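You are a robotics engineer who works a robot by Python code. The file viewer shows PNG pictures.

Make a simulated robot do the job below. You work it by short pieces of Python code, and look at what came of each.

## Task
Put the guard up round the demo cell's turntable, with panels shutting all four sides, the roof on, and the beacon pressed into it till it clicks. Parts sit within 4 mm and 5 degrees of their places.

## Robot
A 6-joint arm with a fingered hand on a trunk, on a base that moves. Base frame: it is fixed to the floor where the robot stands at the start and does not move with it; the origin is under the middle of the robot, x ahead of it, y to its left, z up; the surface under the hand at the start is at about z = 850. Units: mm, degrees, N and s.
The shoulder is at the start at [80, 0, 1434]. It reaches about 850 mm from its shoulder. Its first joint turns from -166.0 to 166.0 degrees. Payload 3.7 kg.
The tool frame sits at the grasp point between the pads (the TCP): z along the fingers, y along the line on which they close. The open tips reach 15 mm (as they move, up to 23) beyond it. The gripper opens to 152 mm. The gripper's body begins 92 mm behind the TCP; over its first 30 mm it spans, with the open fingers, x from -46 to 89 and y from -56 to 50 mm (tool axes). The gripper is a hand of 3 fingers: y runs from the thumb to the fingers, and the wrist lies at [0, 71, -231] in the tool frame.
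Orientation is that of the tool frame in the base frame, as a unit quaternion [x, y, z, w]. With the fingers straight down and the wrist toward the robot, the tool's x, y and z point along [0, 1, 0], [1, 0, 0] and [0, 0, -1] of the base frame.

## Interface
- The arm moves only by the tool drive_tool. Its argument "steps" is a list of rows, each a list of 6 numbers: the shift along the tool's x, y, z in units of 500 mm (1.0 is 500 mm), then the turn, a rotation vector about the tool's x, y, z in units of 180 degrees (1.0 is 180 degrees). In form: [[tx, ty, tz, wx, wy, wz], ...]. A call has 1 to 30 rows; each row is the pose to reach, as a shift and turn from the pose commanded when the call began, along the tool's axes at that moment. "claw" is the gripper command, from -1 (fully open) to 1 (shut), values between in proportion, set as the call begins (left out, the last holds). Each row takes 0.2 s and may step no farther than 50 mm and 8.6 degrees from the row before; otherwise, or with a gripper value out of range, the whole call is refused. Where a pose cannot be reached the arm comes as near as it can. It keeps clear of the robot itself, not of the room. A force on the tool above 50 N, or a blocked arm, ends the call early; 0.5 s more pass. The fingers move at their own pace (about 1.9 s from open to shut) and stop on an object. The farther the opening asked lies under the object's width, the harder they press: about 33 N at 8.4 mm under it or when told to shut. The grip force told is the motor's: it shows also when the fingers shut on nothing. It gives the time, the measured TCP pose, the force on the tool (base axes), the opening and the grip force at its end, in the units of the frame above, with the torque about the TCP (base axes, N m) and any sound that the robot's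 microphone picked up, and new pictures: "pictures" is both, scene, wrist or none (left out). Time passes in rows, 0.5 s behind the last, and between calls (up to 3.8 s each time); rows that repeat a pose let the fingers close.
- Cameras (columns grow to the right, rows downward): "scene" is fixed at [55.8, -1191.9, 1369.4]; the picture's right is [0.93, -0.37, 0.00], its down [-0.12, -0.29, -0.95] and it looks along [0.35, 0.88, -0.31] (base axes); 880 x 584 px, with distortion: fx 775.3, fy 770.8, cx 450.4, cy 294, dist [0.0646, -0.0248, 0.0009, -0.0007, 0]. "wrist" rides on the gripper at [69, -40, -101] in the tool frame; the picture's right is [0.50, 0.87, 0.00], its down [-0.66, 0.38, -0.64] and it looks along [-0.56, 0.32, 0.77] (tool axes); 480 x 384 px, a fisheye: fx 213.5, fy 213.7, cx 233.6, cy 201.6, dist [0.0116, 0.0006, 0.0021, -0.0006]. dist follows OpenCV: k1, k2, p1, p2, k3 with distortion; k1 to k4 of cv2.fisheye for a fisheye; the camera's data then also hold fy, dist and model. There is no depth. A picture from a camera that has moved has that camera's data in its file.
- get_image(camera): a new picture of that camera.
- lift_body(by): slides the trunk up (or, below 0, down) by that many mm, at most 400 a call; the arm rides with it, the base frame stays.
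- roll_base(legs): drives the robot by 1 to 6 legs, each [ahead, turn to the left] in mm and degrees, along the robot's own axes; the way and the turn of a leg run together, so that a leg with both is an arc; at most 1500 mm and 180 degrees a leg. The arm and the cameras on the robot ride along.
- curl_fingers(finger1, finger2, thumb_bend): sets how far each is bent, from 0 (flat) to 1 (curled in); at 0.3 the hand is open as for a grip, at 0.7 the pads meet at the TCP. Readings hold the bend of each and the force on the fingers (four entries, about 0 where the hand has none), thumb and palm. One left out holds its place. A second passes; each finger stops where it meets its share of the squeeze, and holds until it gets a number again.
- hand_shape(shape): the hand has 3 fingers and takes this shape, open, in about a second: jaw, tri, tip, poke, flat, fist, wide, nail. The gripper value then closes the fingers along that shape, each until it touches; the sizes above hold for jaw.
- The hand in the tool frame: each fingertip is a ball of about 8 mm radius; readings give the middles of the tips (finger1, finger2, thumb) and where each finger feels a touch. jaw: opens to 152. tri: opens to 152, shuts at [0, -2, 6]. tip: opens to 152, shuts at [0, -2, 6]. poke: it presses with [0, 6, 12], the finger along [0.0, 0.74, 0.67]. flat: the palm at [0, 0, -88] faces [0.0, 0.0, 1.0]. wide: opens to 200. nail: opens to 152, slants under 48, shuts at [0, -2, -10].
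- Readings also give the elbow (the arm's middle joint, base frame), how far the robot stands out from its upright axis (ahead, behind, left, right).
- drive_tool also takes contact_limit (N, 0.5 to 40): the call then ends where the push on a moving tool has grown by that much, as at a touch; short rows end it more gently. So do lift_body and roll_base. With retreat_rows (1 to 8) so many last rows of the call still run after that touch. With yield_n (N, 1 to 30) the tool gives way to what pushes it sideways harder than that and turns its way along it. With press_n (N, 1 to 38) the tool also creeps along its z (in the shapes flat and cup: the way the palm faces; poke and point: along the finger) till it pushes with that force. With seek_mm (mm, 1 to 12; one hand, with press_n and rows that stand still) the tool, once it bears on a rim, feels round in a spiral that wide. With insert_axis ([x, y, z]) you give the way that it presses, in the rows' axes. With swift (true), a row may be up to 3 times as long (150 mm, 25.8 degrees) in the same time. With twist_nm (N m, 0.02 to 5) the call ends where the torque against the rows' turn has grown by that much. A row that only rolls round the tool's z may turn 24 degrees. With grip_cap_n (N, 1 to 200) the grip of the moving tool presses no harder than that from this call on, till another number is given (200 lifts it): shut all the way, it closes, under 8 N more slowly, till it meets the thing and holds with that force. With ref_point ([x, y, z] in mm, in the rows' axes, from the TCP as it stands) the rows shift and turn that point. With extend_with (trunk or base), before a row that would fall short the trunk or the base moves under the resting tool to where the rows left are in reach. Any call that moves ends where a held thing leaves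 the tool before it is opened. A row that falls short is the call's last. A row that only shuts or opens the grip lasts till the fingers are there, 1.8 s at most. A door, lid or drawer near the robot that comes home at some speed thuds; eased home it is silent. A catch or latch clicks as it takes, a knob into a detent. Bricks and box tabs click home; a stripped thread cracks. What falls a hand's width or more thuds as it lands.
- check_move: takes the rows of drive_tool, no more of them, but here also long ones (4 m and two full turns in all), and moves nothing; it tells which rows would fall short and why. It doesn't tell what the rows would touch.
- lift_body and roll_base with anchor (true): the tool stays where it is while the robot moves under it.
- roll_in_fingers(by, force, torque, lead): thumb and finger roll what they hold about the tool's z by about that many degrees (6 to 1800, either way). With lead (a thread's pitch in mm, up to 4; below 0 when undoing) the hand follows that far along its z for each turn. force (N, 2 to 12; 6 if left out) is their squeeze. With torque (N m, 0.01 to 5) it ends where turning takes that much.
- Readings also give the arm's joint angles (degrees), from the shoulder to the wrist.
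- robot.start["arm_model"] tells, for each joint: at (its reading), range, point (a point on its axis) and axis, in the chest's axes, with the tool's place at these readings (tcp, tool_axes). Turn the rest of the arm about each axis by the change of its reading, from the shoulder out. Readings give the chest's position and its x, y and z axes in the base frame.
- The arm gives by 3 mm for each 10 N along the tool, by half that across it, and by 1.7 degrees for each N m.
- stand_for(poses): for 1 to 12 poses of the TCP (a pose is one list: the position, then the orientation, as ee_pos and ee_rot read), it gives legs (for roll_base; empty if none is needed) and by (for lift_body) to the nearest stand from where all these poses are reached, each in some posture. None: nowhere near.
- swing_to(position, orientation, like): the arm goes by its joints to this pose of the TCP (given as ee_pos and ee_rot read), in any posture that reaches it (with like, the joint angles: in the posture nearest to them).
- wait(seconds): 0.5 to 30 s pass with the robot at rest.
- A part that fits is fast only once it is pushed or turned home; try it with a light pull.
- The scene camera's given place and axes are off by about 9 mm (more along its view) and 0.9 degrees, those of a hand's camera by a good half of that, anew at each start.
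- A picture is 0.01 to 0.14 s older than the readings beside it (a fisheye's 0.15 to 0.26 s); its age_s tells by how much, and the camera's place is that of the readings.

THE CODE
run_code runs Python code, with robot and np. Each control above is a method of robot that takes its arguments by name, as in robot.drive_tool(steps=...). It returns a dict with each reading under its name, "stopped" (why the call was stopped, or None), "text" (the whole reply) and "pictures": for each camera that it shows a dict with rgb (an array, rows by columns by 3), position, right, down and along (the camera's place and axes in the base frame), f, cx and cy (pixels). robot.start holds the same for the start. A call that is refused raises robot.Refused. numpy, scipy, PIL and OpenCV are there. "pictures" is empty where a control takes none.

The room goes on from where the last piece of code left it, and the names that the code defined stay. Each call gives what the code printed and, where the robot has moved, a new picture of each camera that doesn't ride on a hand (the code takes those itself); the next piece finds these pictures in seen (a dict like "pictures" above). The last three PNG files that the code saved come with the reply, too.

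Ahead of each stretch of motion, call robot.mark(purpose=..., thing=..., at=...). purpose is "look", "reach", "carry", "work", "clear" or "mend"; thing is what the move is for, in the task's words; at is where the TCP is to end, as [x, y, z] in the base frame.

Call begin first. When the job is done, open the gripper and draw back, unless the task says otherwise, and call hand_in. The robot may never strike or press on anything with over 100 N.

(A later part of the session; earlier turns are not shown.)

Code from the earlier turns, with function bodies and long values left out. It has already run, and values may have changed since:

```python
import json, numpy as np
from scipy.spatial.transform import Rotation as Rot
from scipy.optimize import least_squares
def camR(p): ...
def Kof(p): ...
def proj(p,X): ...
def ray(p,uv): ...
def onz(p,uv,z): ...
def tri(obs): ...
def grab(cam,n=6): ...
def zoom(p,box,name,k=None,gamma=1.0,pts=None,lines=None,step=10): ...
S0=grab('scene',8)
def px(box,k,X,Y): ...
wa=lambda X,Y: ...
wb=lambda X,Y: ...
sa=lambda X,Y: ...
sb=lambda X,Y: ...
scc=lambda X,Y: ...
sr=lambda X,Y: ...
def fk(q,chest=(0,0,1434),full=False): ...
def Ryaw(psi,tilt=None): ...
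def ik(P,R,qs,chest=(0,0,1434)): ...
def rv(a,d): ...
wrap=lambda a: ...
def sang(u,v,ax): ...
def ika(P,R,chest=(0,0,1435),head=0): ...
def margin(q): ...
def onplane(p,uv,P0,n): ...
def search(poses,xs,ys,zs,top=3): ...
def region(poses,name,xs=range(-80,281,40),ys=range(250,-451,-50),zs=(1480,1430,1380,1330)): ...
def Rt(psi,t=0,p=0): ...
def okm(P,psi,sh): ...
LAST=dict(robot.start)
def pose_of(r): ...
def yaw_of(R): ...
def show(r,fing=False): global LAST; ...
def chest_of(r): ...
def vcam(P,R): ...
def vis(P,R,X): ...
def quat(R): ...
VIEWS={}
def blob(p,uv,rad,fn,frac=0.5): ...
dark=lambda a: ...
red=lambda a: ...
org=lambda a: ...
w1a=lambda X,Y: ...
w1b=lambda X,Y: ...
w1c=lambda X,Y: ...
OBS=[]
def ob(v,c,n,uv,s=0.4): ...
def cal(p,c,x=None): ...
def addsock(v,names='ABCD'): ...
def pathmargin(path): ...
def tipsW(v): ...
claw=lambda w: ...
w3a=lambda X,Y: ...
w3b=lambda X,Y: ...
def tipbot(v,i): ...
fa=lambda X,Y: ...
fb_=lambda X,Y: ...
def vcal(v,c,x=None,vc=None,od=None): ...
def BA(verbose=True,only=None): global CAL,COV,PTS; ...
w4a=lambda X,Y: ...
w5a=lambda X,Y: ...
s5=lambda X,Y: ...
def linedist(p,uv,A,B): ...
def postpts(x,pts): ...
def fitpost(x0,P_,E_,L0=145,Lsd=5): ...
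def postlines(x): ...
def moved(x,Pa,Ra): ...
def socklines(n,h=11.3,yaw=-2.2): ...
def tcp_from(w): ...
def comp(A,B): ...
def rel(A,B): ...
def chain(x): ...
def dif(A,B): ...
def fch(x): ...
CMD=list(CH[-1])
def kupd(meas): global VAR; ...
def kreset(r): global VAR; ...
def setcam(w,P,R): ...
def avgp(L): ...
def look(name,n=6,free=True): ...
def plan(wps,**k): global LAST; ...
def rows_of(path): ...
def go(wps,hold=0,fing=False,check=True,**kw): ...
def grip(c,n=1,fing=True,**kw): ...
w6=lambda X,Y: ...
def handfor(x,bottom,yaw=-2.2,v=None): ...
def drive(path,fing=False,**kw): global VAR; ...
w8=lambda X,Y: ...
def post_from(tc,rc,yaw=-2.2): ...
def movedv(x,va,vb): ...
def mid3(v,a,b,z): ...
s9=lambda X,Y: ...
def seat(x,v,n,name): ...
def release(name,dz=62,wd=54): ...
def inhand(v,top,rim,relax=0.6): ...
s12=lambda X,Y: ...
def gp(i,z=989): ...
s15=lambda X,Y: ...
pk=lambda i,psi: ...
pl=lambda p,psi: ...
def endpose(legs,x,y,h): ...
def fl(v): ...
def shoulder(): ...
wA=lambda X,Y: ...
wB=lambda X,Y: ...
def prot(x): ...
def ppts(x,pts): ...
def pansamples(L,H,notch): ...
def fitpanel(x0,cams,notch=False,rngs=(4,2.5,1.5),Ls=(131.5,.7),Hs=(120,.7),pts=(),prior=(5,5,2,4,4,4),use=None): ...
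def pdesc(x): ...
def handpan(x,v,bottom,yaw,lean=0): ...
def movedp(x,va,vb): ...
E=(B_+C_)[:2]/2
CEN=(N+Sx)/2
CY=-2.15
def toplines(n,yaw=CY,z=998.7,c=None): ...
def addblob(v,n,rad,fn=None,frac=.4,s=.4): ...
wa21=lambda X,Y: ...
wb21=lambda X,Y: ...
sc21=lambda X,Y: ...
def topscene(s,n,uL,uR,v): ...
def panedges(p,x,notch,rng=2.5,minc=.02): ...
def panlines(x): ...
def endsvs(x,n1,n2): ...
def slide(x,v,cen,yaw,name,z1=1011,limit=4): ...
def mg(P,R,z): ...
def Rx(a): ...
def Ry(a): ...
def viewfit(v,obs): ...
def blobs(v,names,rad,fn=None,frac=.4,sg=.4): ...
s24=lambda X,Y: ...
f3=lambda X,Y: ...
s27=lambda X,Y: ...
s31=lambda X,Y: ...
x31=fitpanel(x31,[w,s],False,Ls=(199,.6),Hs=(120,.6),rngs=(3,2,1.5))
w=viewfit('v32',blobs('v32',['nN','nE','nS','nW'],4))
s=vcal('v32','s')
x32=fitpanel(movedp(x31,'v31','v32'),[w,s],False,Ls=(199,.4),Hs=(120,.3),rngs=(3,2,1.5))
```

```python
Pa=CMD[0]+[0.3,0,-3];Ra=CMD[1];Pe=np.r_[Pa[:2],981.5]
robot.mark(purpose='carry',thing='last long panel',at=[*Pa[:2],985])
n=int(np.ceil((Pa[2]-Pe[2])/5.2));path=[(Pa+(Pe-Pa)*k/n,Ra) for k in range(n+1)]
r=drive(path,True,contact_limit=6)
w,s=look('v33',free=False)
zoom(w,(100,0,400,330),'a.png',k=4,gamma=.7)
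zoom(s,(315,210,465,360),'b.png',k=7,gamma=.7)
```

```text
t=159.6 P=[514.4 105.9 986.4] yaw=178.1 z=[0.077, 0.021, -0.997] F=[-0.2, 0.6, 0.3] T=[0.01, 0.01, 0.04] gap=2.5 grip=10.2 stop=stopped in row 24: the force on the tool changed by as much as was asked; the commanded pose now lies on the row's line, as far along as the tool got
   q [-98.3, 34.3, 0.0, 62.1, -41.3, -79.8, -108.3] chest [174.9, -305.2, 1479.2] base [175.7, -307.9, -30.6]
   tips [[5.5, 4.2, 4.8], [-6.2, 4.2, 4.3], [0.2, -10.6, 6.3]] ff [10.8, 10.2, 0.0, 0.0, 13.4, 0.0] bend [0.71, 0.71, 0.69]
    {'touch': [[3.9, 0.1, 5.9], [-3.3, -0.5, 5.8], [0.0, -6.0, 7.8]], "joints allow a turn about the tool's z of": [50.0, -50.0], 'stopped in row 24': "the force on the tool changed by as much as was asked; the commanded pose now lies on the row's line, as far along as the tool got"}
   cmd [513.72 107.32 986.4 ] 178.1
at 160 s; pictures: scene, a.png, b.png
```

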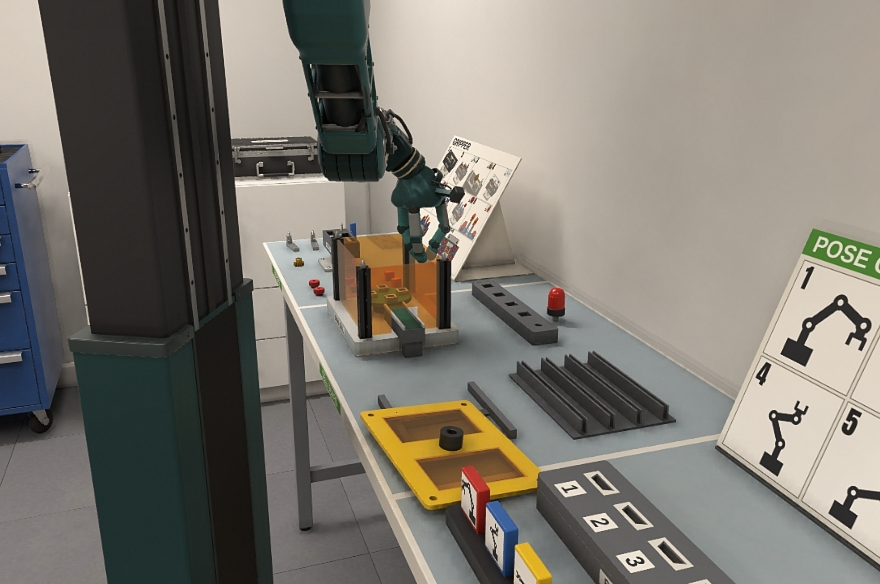

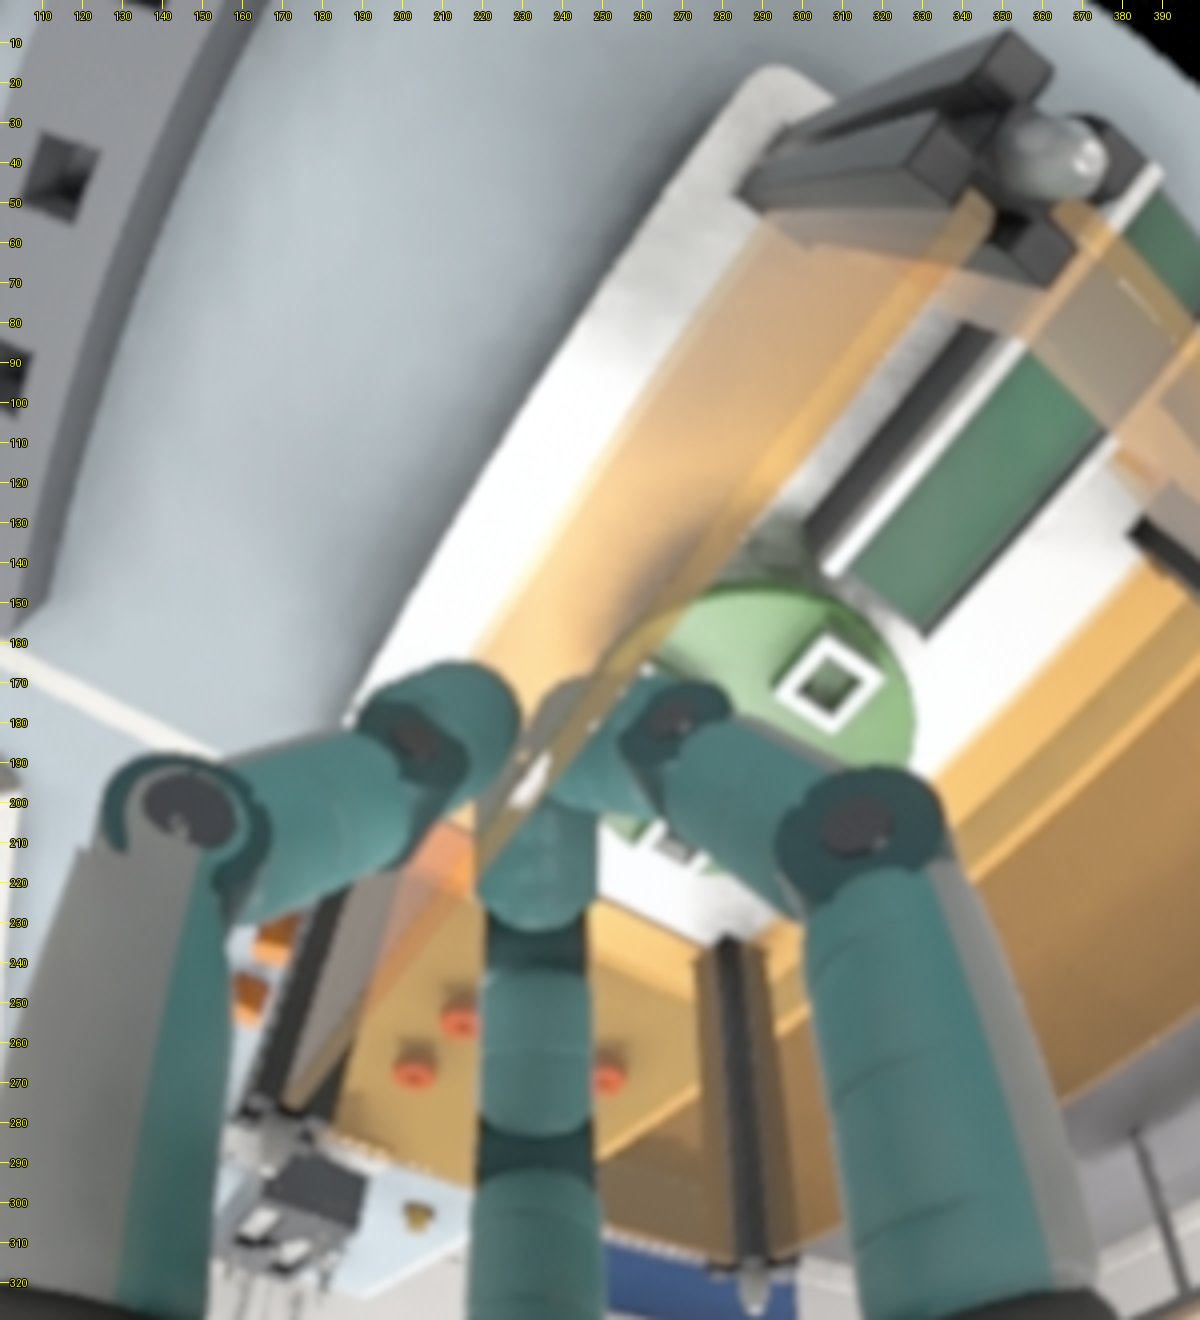

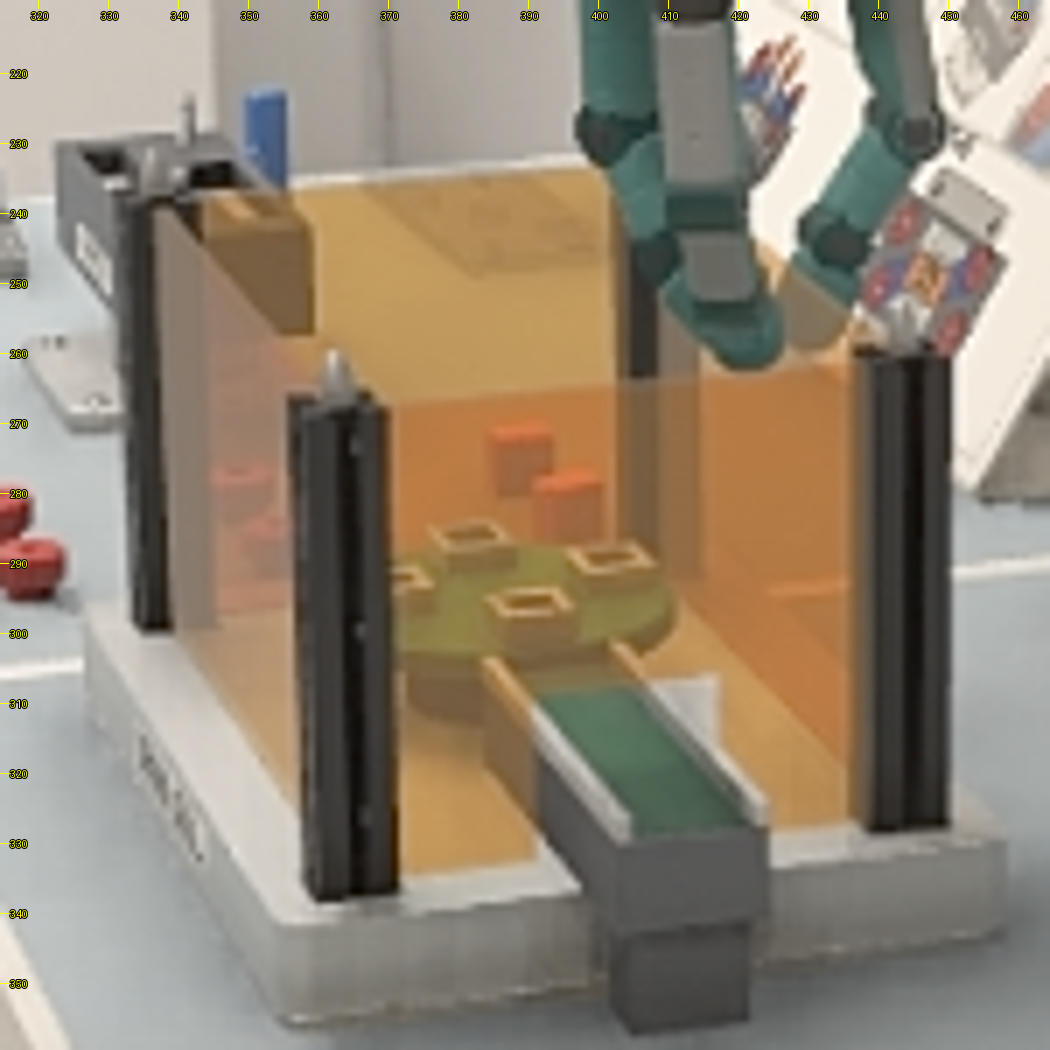

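```python
f30=lambda X,Y:px((130,10),4,X,Y)
ob('v30','w','rNE',f30(942,875),.5);ob('v30','w','rNW',f30(1097,963),.6);ob('v30','w','boss',f30(1219,786),.5);ob('v30','w','rSE',f30(1284,466),.5)
ob('v0','s','rSW',sr(499,768),.3);ob('v0','s','w2NE',sr(892,463),.4);ob('v0','s','w2SE',sr(1068,638),.4);ob('v0','s','w2SW',sr(532,724),.4)
def roofmodel(m):
    hx,hy,wx,w0,w1,hb=m
    return dict(rNE=(hx,hy,0),rNW=(-hx,hy,0),rSE=(hx,-hy,0),rSW=(-hx,-hy,0),boss=(0,0,hb),wNE=(wx,w1,0),wNW=(-wx,w1,0),wSE=(wx,w0,0),wSW=(-wx,w0,0),w2NW=(-wx,-w0,0),w2NE=(wx,-w0,0),w2SE=(wx,-w1,0),w2SW=(-wx,-w1,0))
RO=[o for o in OBS if o[2] in roofmodel([0]*6)];cams={(o[0],o[1]):vcal(o[0],o[1]) for o in RO}
def fr(y):
    M=roofmodel(y[6:]);return np.concatenate([(proj(cams[o[0],o[1]],ppts(y,[M[o[2]]]))[0]-o[3])/(o[4]*(1.5 if o[1]=='w' else 1)) for o in RO])
sol=least_squares(fr,[381,-371,865,0,5,3.4,70,105,58,21,93,19],loss='soft_l1');XR=sol.x[:6];RM=sol.x[6:];print(XR,RM,np.abs(sol.fun).max(),np.sqrt(np.diag(np.linalg.inv(sol.jac.T@sol.jac))))
print('boss top',ppts(XR,[(0,0,RM[5])]),'normal',prot(XR)[:,2])
Sc=cal(S0,'s');b=ppts(XR,[(0,0,RM[5])])[0];print('boss dia',np.linalg.norm(np.diff(onplane(Sc,[sr(541,372),sr(682,372)],b,b-Sc['position']),axis=0)))
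ch,h=chest_of(LAST);nrm=prot(XR)[:,2];Qt=Rot.from_rotvec(np.cross([0,0,1.],nrm)).as_matrix();GR=ppts(XR,[(0,0,17.5)])[0]
for psi in(125,135,145,155):
    Rr=Qt@Ryaw(psi);q=ika(GR,Rr,ch,h)[0];el=fk(q,np.zeros(3),True)[2][3]
    print(psi,'pick',mg(GR,Rr,1479),q.round(),'elbow',el.round(),'| up',mg(GR+[20,15,28],Rr,1479),'mid',mg((520,-150,1042),Ryaw(psi),1479),'hover',mg((*CEN,1040),Ryaw(psi-5.5),1479),'down',mg((*CEN,1020),Ryaw(psi-5.5),1479))
    print('   ',robot.check_move(steps=rows_of([(np.array([520,-150,1042.]),Ryaw(psi+10)),(GR+[30,25,45],Rr),(GR+[0,0,25],Rr),(GR,Rr)]))['text'].split('\n')[0])
```

```text
[ 381.26 -371.11  864.47    1.      5.31    3.39] [ 70.34 105.44  58.72  21.27  93.75  19.37] 2.3735676257317095 [0.17 0.31 0.23 0.15 0.16 0.11 0.25 0.4  0.25 0.42 0.52 0.45]
boss top [[ 383.06 -371.39  883.76]] normal [ 0.09 -0.01  1.  ]
boss dia 29.83427486573568
125 pick 31/383 [ -44.  -29.    0.  116.  -36.  -78. -108.] elbow [ -18.  -94. -315.] | up 26/366 mid -8/403 hover -5/582 down -1/590
    would fall short: row 1, 2, 3, 4 (row 1: joint 5 at its end (1 is at the shoulder); short by 18.0 mm and 3.0 degrees; no clear posture reaches the last pose from here; it does with the base 100.0 mm ahead and 0.0 to the left; it does with the tool turned by [-12.0, -9.0, 1.0] degrees about the base axes; with extend_with the robot looks for a place from which the rows are in reach)
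135 pick 30/379 [ -41.  -31.    0.  117.  -33.  -70. -118.] elbow [ -30.  -96. -310.] | up 25/361 mid -3/393 hover -2/573 down 1/581
    would fall short: row 3, 4 (row 3: the arm would meet the robot's body; short by 37.0 mm and 0.0 degrees; another posture of the arm reaches the last pose; with extend_with the robot looks for a place from which the rows are in reach)
145 pick 29/376 [ -37.  -33.    0.  118.  -27.  -62. -131.] elbow [ -44.  -92. -306.] | up 24/356 mid 3/382 hover 1/563 down 5/571
    would fall short: row 2, 3, 4 (row 2: the arm would meet the robot's body; short by 8.0 mm and 0.0 degrees; another posture of the arm reaches the last pose; with extend_with the robot looks for a place from which the rows are in reach)
155 pick 24/374 [ -31.  -34.    0.  119.  -19.  -55. -148.] elbow [ -58.  -82. -303.] | up 23/353 mid 8/372 hover 6/552 down 9/560
    would fall short: row 2, 3, 4 (row 2: the arm would meet the robot's body; short by 22.0 mm and 1.0 degrees; another posture of the arm reaches the last pose; with extend_with the robot looks for a place from which the rows are in reach)
at 160 s; pictures: scene
```

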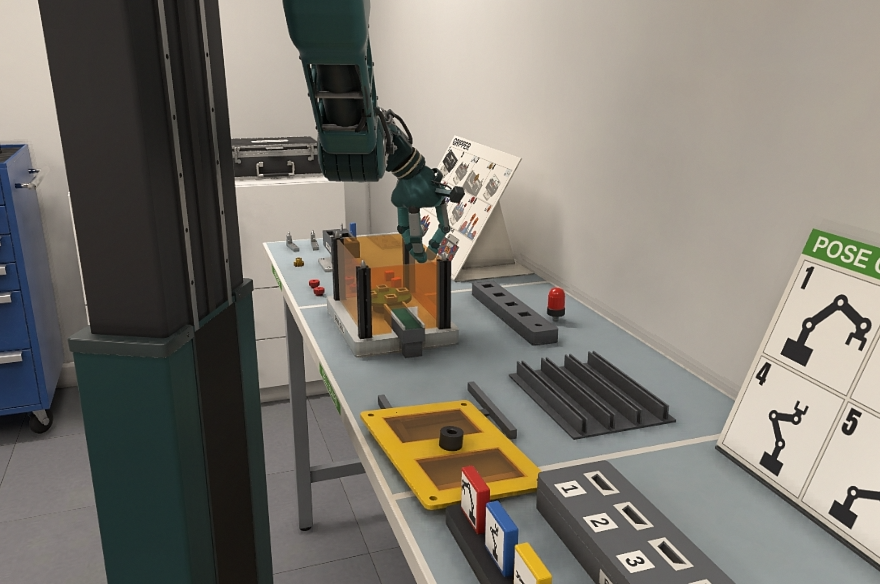

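```python
def asif(P,R,d,dz=0):
    # pose that is equivalent, from the present stand, to (P,R) after rolling by d
    return np.array(P,float)-d*np.array([np.cos(np.radians(h)),np.sin(np.radians(h)),0])-[0,0,dz],R
for d in(-80,-100,-120,-140):
    for psi in(145,152):
        Rr=Qt@Ryaw(psi);L=[((520,-150,1042),Ryaw(psi+4)),(GR+[45,50,95],Ryaw(psi)),(GR+[8,8,50],Rr),(GR+[0,0,25],Rr),(GR,Rr)]
        t=robot.check_move(steps=rows_of([asif(P,R,d) for P,R in L]))['text'].split('\n')[0][:110]
        print(d,psi,[mg(*asif(P,R,d),1479) for P,R in L+[((*CEN,1040),Ryaw(psi-5.5)),((*CEN,1018),Ryaw(psi-5.5))]],t)
```

```text
-80 145 ['13/400', '19/335', '20/360', '19/379', '21/401', '5/551', '8/560'] every row is in reach
-80 152 ['16/394', '18/332', '11/358', '9/377', '11/400', '8/544', '11/552'] every row is in reach
-100 145 ['15/408', '21/345', '18/370', '17/388', '19/410', '6/550', '9/559'] every row is in reach
-100 152 ['18/402', '20/342', '9/368', '7/386', '8/408', '9/542', '13/551'] every row is in reach
-120 145 ['17/417', '24/356', '16/380', '15/398', '17/419', '7/550', '11/558'] every row is in reach
-120 152 ['20/411', '18/353', '7/379', '5/396', '6/418', '11/542', '14/551'] every row is in reach
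-140 145 ['19/426', '23/367', '14/392', '13/408', '15/429', '9/550', '12/559'] every row is in reach
-140 152 ['22/420', '15/364', '5/390', '4/407', '5/428', '12/542', '15/551'] every row is in reach
at 160 s; pictures: scene
```

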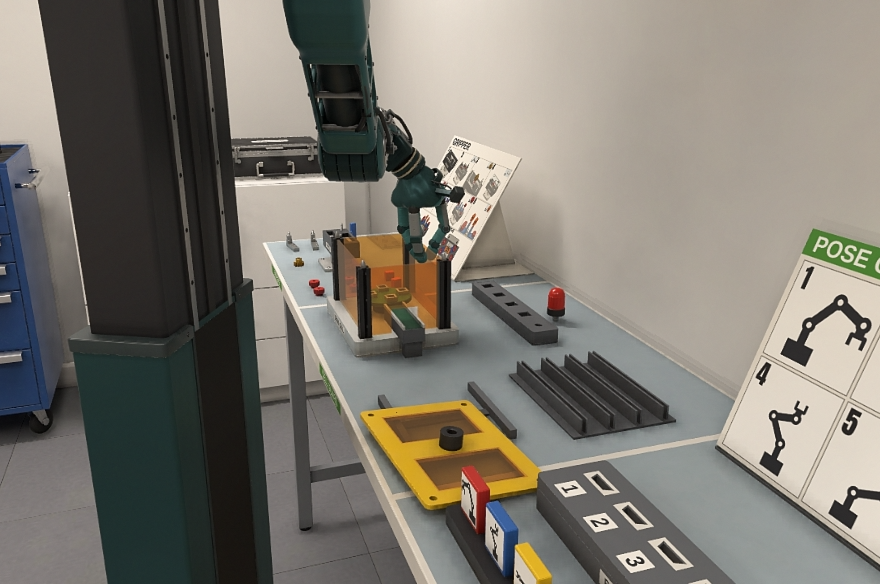

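```python
RR_=Qt@Ryaw(151);HV=GR+70*nrm;Ppre,_=asif(HV,RR_,-80);print(HV,Ppre)
up=release('last long panel',58,56)
robot.mark(purpose='reach',thing='roof',at=GR.tolist())
wps=[(up,CMD[1],12),((530,-110,1040),Ryaw(165),60),(Ppre+[18,50,18],Qt@Ryaw(153),25),(Ppre,RR_)]
print(robot.check_move(steps=rows_of(plan(wps,vmax=40)))['text'])
go(wps,vmax=40)
r=show(robot.roll_base(legs=[[-80,0]]));kreset(r)
w,s=look('v34')
def rooflines(x):
    hx,hy,wx,w0,w1,hb=RM;a=np.linspace(0,2*np.pi,13);c=lambda X,r:np.array(X)+r*np.c_[np.cos(a),np.sin(a),0*a]
    L=[c((i*hx,j*hy,0),4.5) for i in(-1,1) for j in(-1,1)]+[c((0,0,hb),15),c((0,0,hb),6)]+[[(wx,j*w0,0),(wx,j*w1,0),(-wx,j*w1,0),(-wx,j*w0,0),(wx,j*w0,0)] for j in(-1,1)]
    return [ppts(x,l) for l in L]
zoom(w,(0,0,480,384),'a.png',k=3,step=20,lines=rooflines(XR))
```

```text
[ 389.4  -372.39  951.58] [ 458.45 -412.8   951.58]
t=161.1 P=[514.3 105.8 986.1] yaw=178.1 z=[0.077, 0.021, -0.997] F=[-0.5, 0.7, 0.7] T=[-0.02, 0.0, 0.04] gap=55.4 grip=0.1 stop=None
   q [-98.3, 34.2, 0.0, 62.0, -41.3, -79.8, -108.3] chest [174.9, -305.1, 1479.2] base [175.7, -307.9, -30.6]
    {'mean force': [-0.02, -0.07, 0.4], "joints allow a turn about the tool's z of": [50.0, -50.0]}
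   cmd [513.85 106.98 986.19] 178.1
every row is in reach
fingertips at the last pose, as now bent (base frame): [[428.0, -432.0, 949.0], [457.0, -377.0, 947.0], [490.0, -431.0, 943.0]]
t=164.9 P=[ 459.2 -413.2  950.9] yaw=151.2 z=[-0.096, 0.017, -0.995] F=[-0.3, -0.7, -0.5] T=[0.03, 0.04, 0.0] gap=55.5 grip=0.0 stop=None
   q [-18.1, -19.5, 0.0, 126.1, -11.1, -73.7, -164.2] chest [174.8, -305.4, 1479.2] base [175.7, -307.9, -30.6]
    {"joints allow a turn about the tool's z of": [70.0, 0.0]}
   cmd [ 458.59 -412.88  951.3 ] 151.0
t=166.5 P=[ 385.7 -369.9  950.9] yaw=151.2 z=[-0.093, 0.012, -0.996] F=[-0.5, 0.4, -0.4] T=[-0.04, -0.05, 0.0] gap=55.5 grip=0.0 stop=None
   q [-18.4, -19.6, 0.0, 126.2, -11.4, -73.7, -163.9] chest [100.4, -261.2, 1479.0] base [108.0, -266.7, -30.2]
at 166 s; pictures: scene, a.png
```

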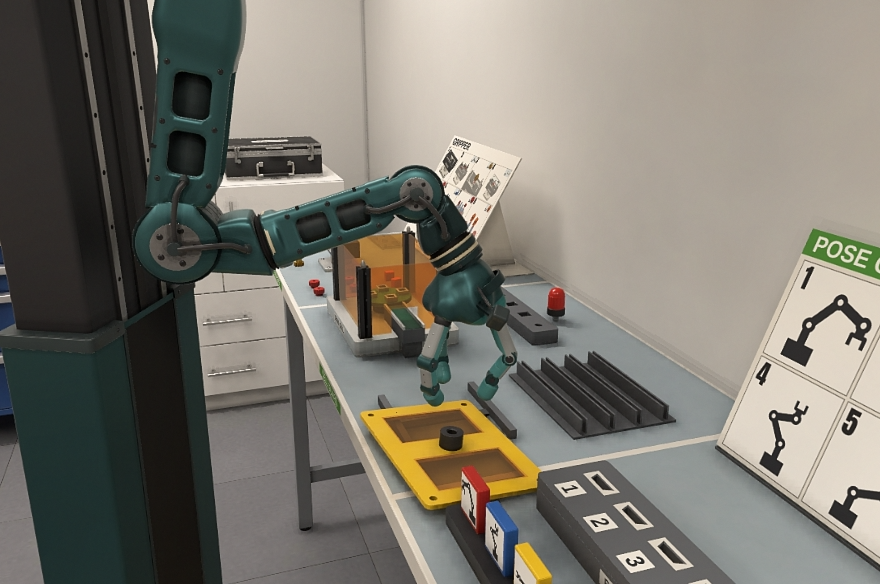

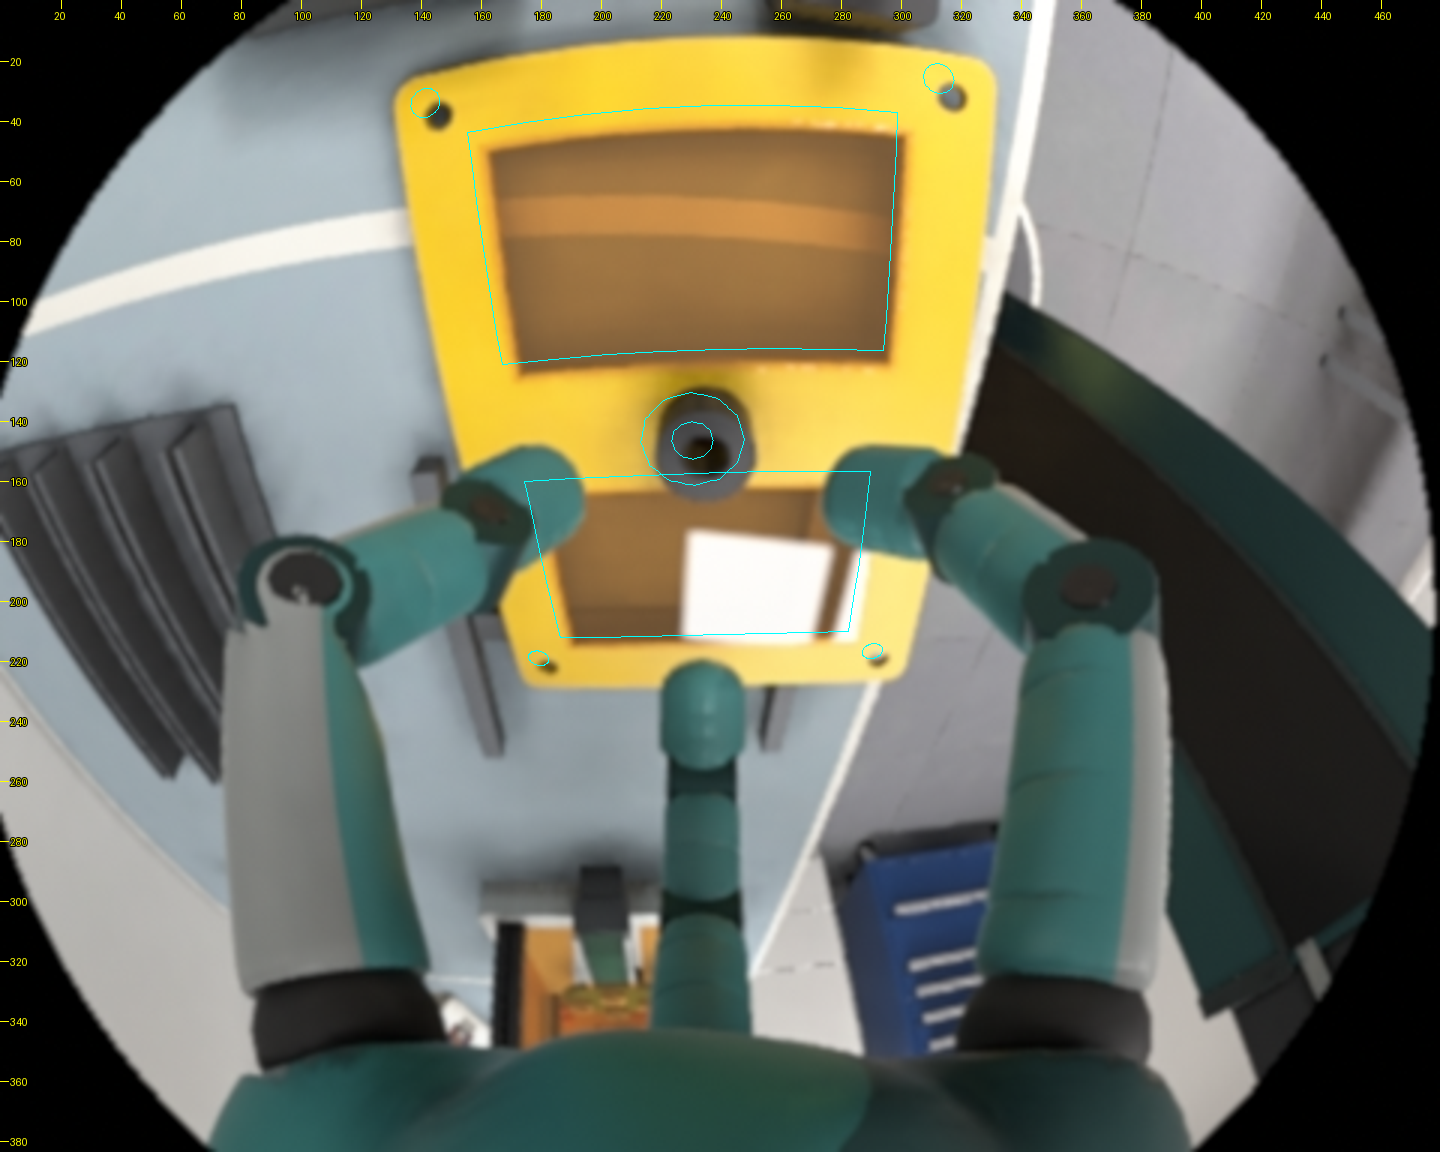

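```python
print(LAST['chest axes'],tcp_from(VIEWS['v34']['wraw'])[0])
g=robot.get_image(camera='wrist')['pictures']['wrist'];print(tcp_from(g)[0])
w,s=look('v34',free=False);print(tcp_from(VIEWS['v34']['wraw'])[0])
M=roofmodel(RM);W=VIEWS['v34']['w']
def roofobs(W,guess):
    return {n:blob(W,uv,rad,lambda a:-(a[...,0]),.4) for n,(uv,rad) in guess.items()}
ro=roofobs(W,dict(rSE=(f3(438,115),8),rSW=(f3(952,97),8),rNE=(f3(547,667),5),rNW=(f3(877,659),5)));print(ro)
def fv(d):
    c=vcal('v34','w',vc=d);return np.r_[np.concatenate([(proj(c,ppts(XR,[M[n]]))[0]-uv)/.4 for n,uv in ro.items()]),d/[6,6,2,.2,.2,.3]]
sol=least_squares(fv,np.zeros(6));print('hand offset',sol.x,sol.fun.round(1),'->',VIEWS['v34']['P']+sol.x[:3])
zoom(s,(400,330,540,460),'a.png',pts=tipsW('v34'),lines=rooflines(XR))
zoom(W,(190,110,280,190),'b.png',gamma=.6)
```

```text
[[0.8631, -0.505, 0.0041], [0.505, 0.8631, 0.0], [-0.0035, 0.002, 1.0]] [ 386.69 -370.36  952.06]
[ 386.69 -370.36  952.06]
[ 386.69 -370.36  952.06]
{'rSE': array([145.86,  38.17]), 'rSW': array([317.  ,  32.07]), 'rNE': array([182.28, 221.91]), 'rNW': array([292.41, 219.77])}
hand offset [ 3.87 -4.81 -0.99  0.01 -0.03  0.13] [-0.  -0.1 -0.2  0.   0.1  0.1  0.1 -0.1  0.6 -0.8 -0.5  0.  -0.1  0.4] -> [ 390.06 -374.94  950.49]
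at 166 s; pictures: a.png, b.png
```

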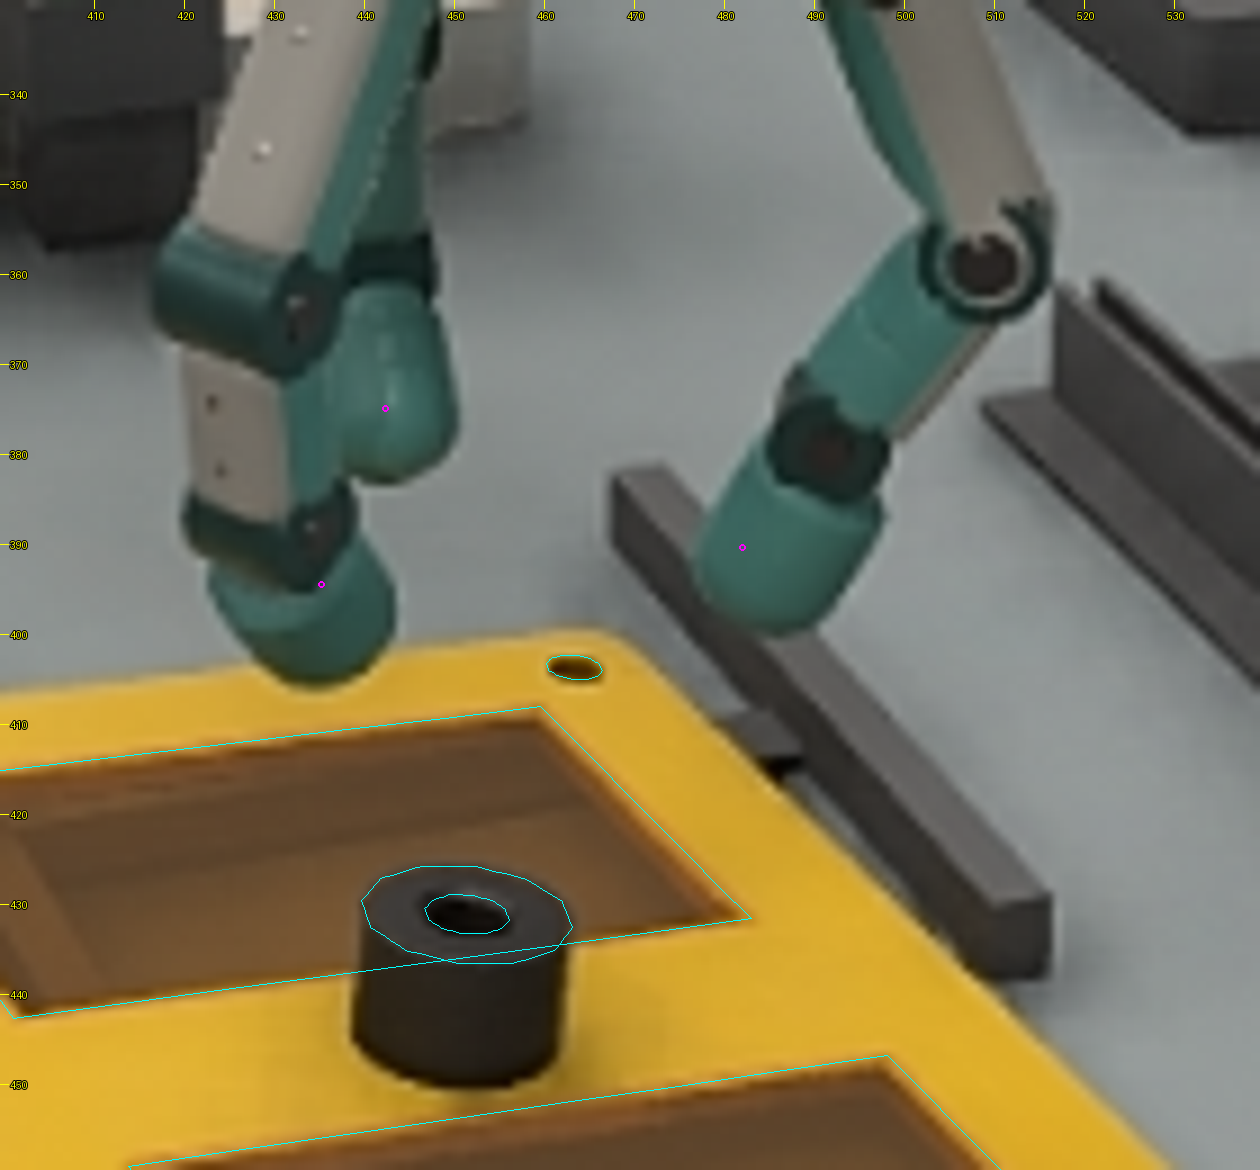

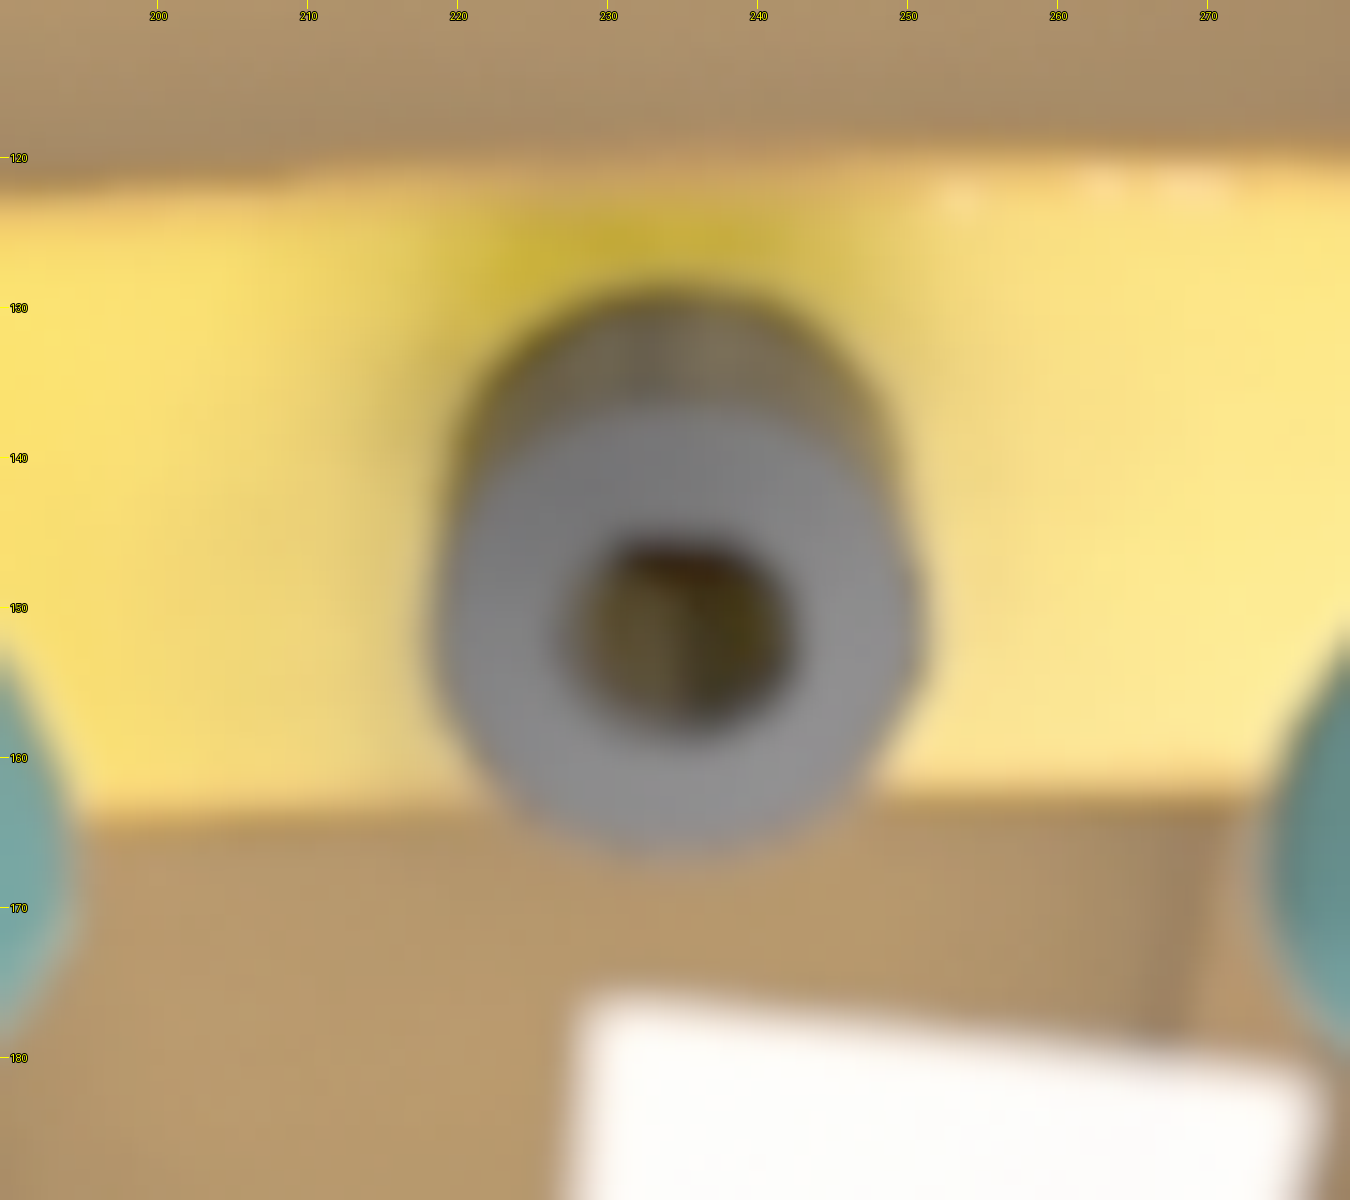

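```python
CMD[0]=np.array([391.,-370.3,951.3]);CMD[1]=rv(np.array([0,0,1.]),.3)@RR_;VAR=np.array([2.5**2,2.5**2,.6**2,.08**2,.08**2,.2**2])
robot.mark(purpose='reach',thing='roof',at=GR.tolist())
go([(GR+24*nrm,RR_)],vmax=18,fing=True)
w,s=look('v35');print(LAST['chest axes'])
W=VIEWS['v35']['w']
zoom(w,(60,0,420,300),'a.png',k=4,step=20,lines=rooflines(XR),gamma=.7)
```

```text
t=167.7 P=[ 381.6 -372.8  905.5] yaw=151.2 z=[-0.099, 0.014, -0.995] F=[0.1, 0.6, 0.5] T=[-0.02, 0.0, 0.0] gap=55.5 grip=0.0 stop=None
   q [-17.6, -21.2, 0.0, 117.4, -11.8, -63.3, -162.5] chest [104.7, -263.8, 1479.4] base [108.1, -266.8, -30.2]
   tips [[30.9, 18.2, 6.3], [-31.7, 18.0, 6.4], [-0.3, -36.3, 6.3]] ff [0.0, 0.0, 0.1, 0.0, 0.0, 0.1] bend [0.55, 0.55, 0.55]
    {"joints allow a turn about the tool's z of": [80.0, 0.0]}
   cmd [ 381.93 -372.7   905.68] 151.1
[[0.8631, -0.505, 0.0007], [0.505, 0.8631, 0.0], [-0.0006, 0.0003, 1.0]]
at 168 s; pictures: scene, a.png
```

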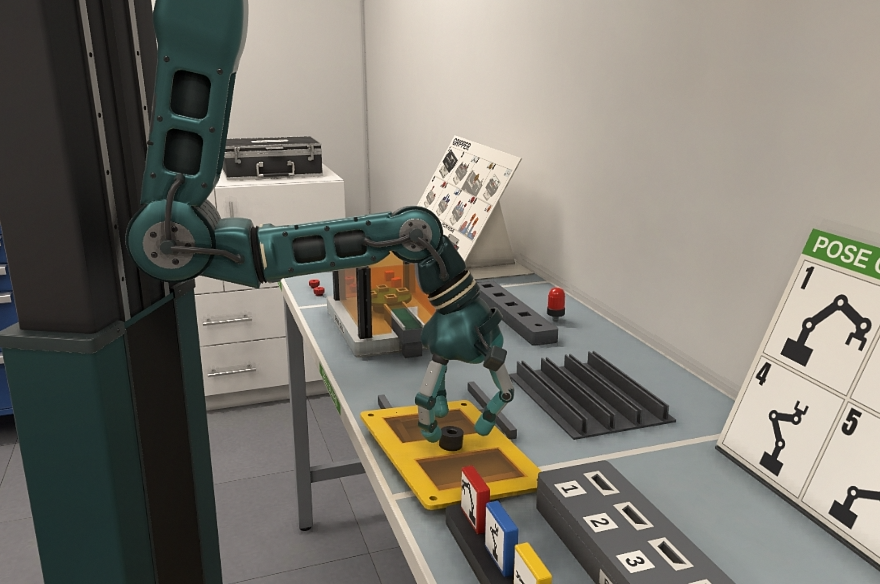

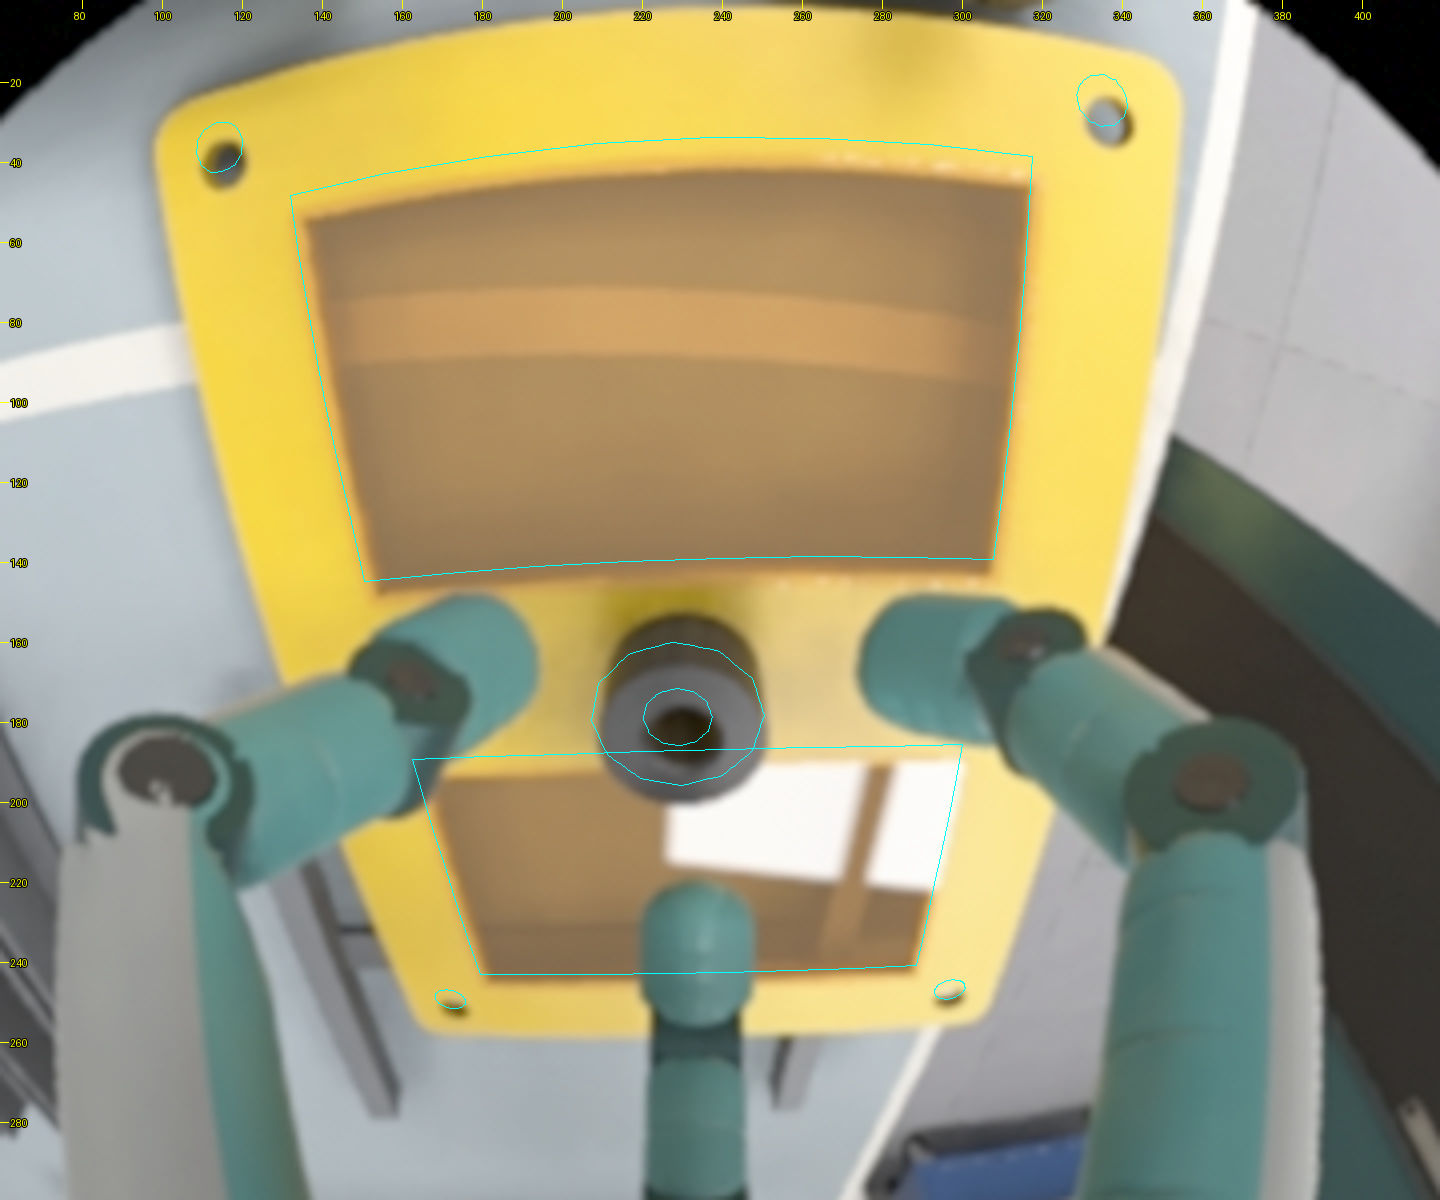

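```python
f35=lambda X,Y:px((60,0),4,X,Y)
def holeobs(W,guess):
    o={}
    for n,(uv,rad) in guess.items(): o[n]=blob(W,uv,rad,lambda a:a[...,2]-a[...,0],.45)
    return o
def circ(X,r,n=12):a=np.linspace(0,2*np.pi,n,endpoint=False);return np.array(X)+r*np.c_[np.cos(a),np.sin(a),0*a]
def fitroof(x0,obs,prior=(4,4,2,1,1,1)):
    M=roofmodel(RM)
    def f(y):
        r=[(proj(c,ppts(y,[M[n]]))[0]-uv)/sg for c,n,uv,sg in obs]
        return np.r_[np.concatenate(r),(y[:3]-x0[:3])/np.array(prior[:3]),np.degrees(Rot.from_matrix(prot(y)@prot(x0).T).as_rotvec())/np.array(prior[3:])]
    s=least_squares(f,x0,loss='soft_l1');print('roof',s.x,'res',s.fun[:-6].round(1),'sd',np.sqrt(np.diag(np.linalg.inv(s.jac.T@s.jac))));return s.x
ho=holeobs(W,dict(rSE=(f35(223,165),10),rSW=(f35(1110,122),10),rNE=(f35(453,1007),6),rNW=(f35(948,997),6)));print(ho)
obs=[(w,n,uv,.4) for n,uv in ho.items()]+[(w,'boss',f35(683,734),.5)]
X35=fitroof(XR,obs)
V=VIEWS['v35'];GRn=ppts(X35,[(0,0,17.8)])[0];print(GRn,GRn-V['P'])
zoom(w,(60,0,420,300),'a.png',k=4,step=20,lines=rooflines(X35),gamma=.7)
```

```text
{'rSE': array([116.14,  40.77]), 'rSW': array([336.35,  30.23]), 'rNE': array([173.47, 251.71]), 'rNW': array([297.01, 248.77])}
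roof [ 380.16 -367.58  864.77    1.04    5.13    3.32] res [ 0.  -0.1 -0.3 -0.1 -0.2 -0.5  0.   0.2  0.6  0.5] sd [0.2  0.19 0.28 0.17 0.29 0.09]
[ 381.76 -367.85  882.5 ] [ -0.09   4.58 -22.91]
at 168 s; pictures: a.png
```

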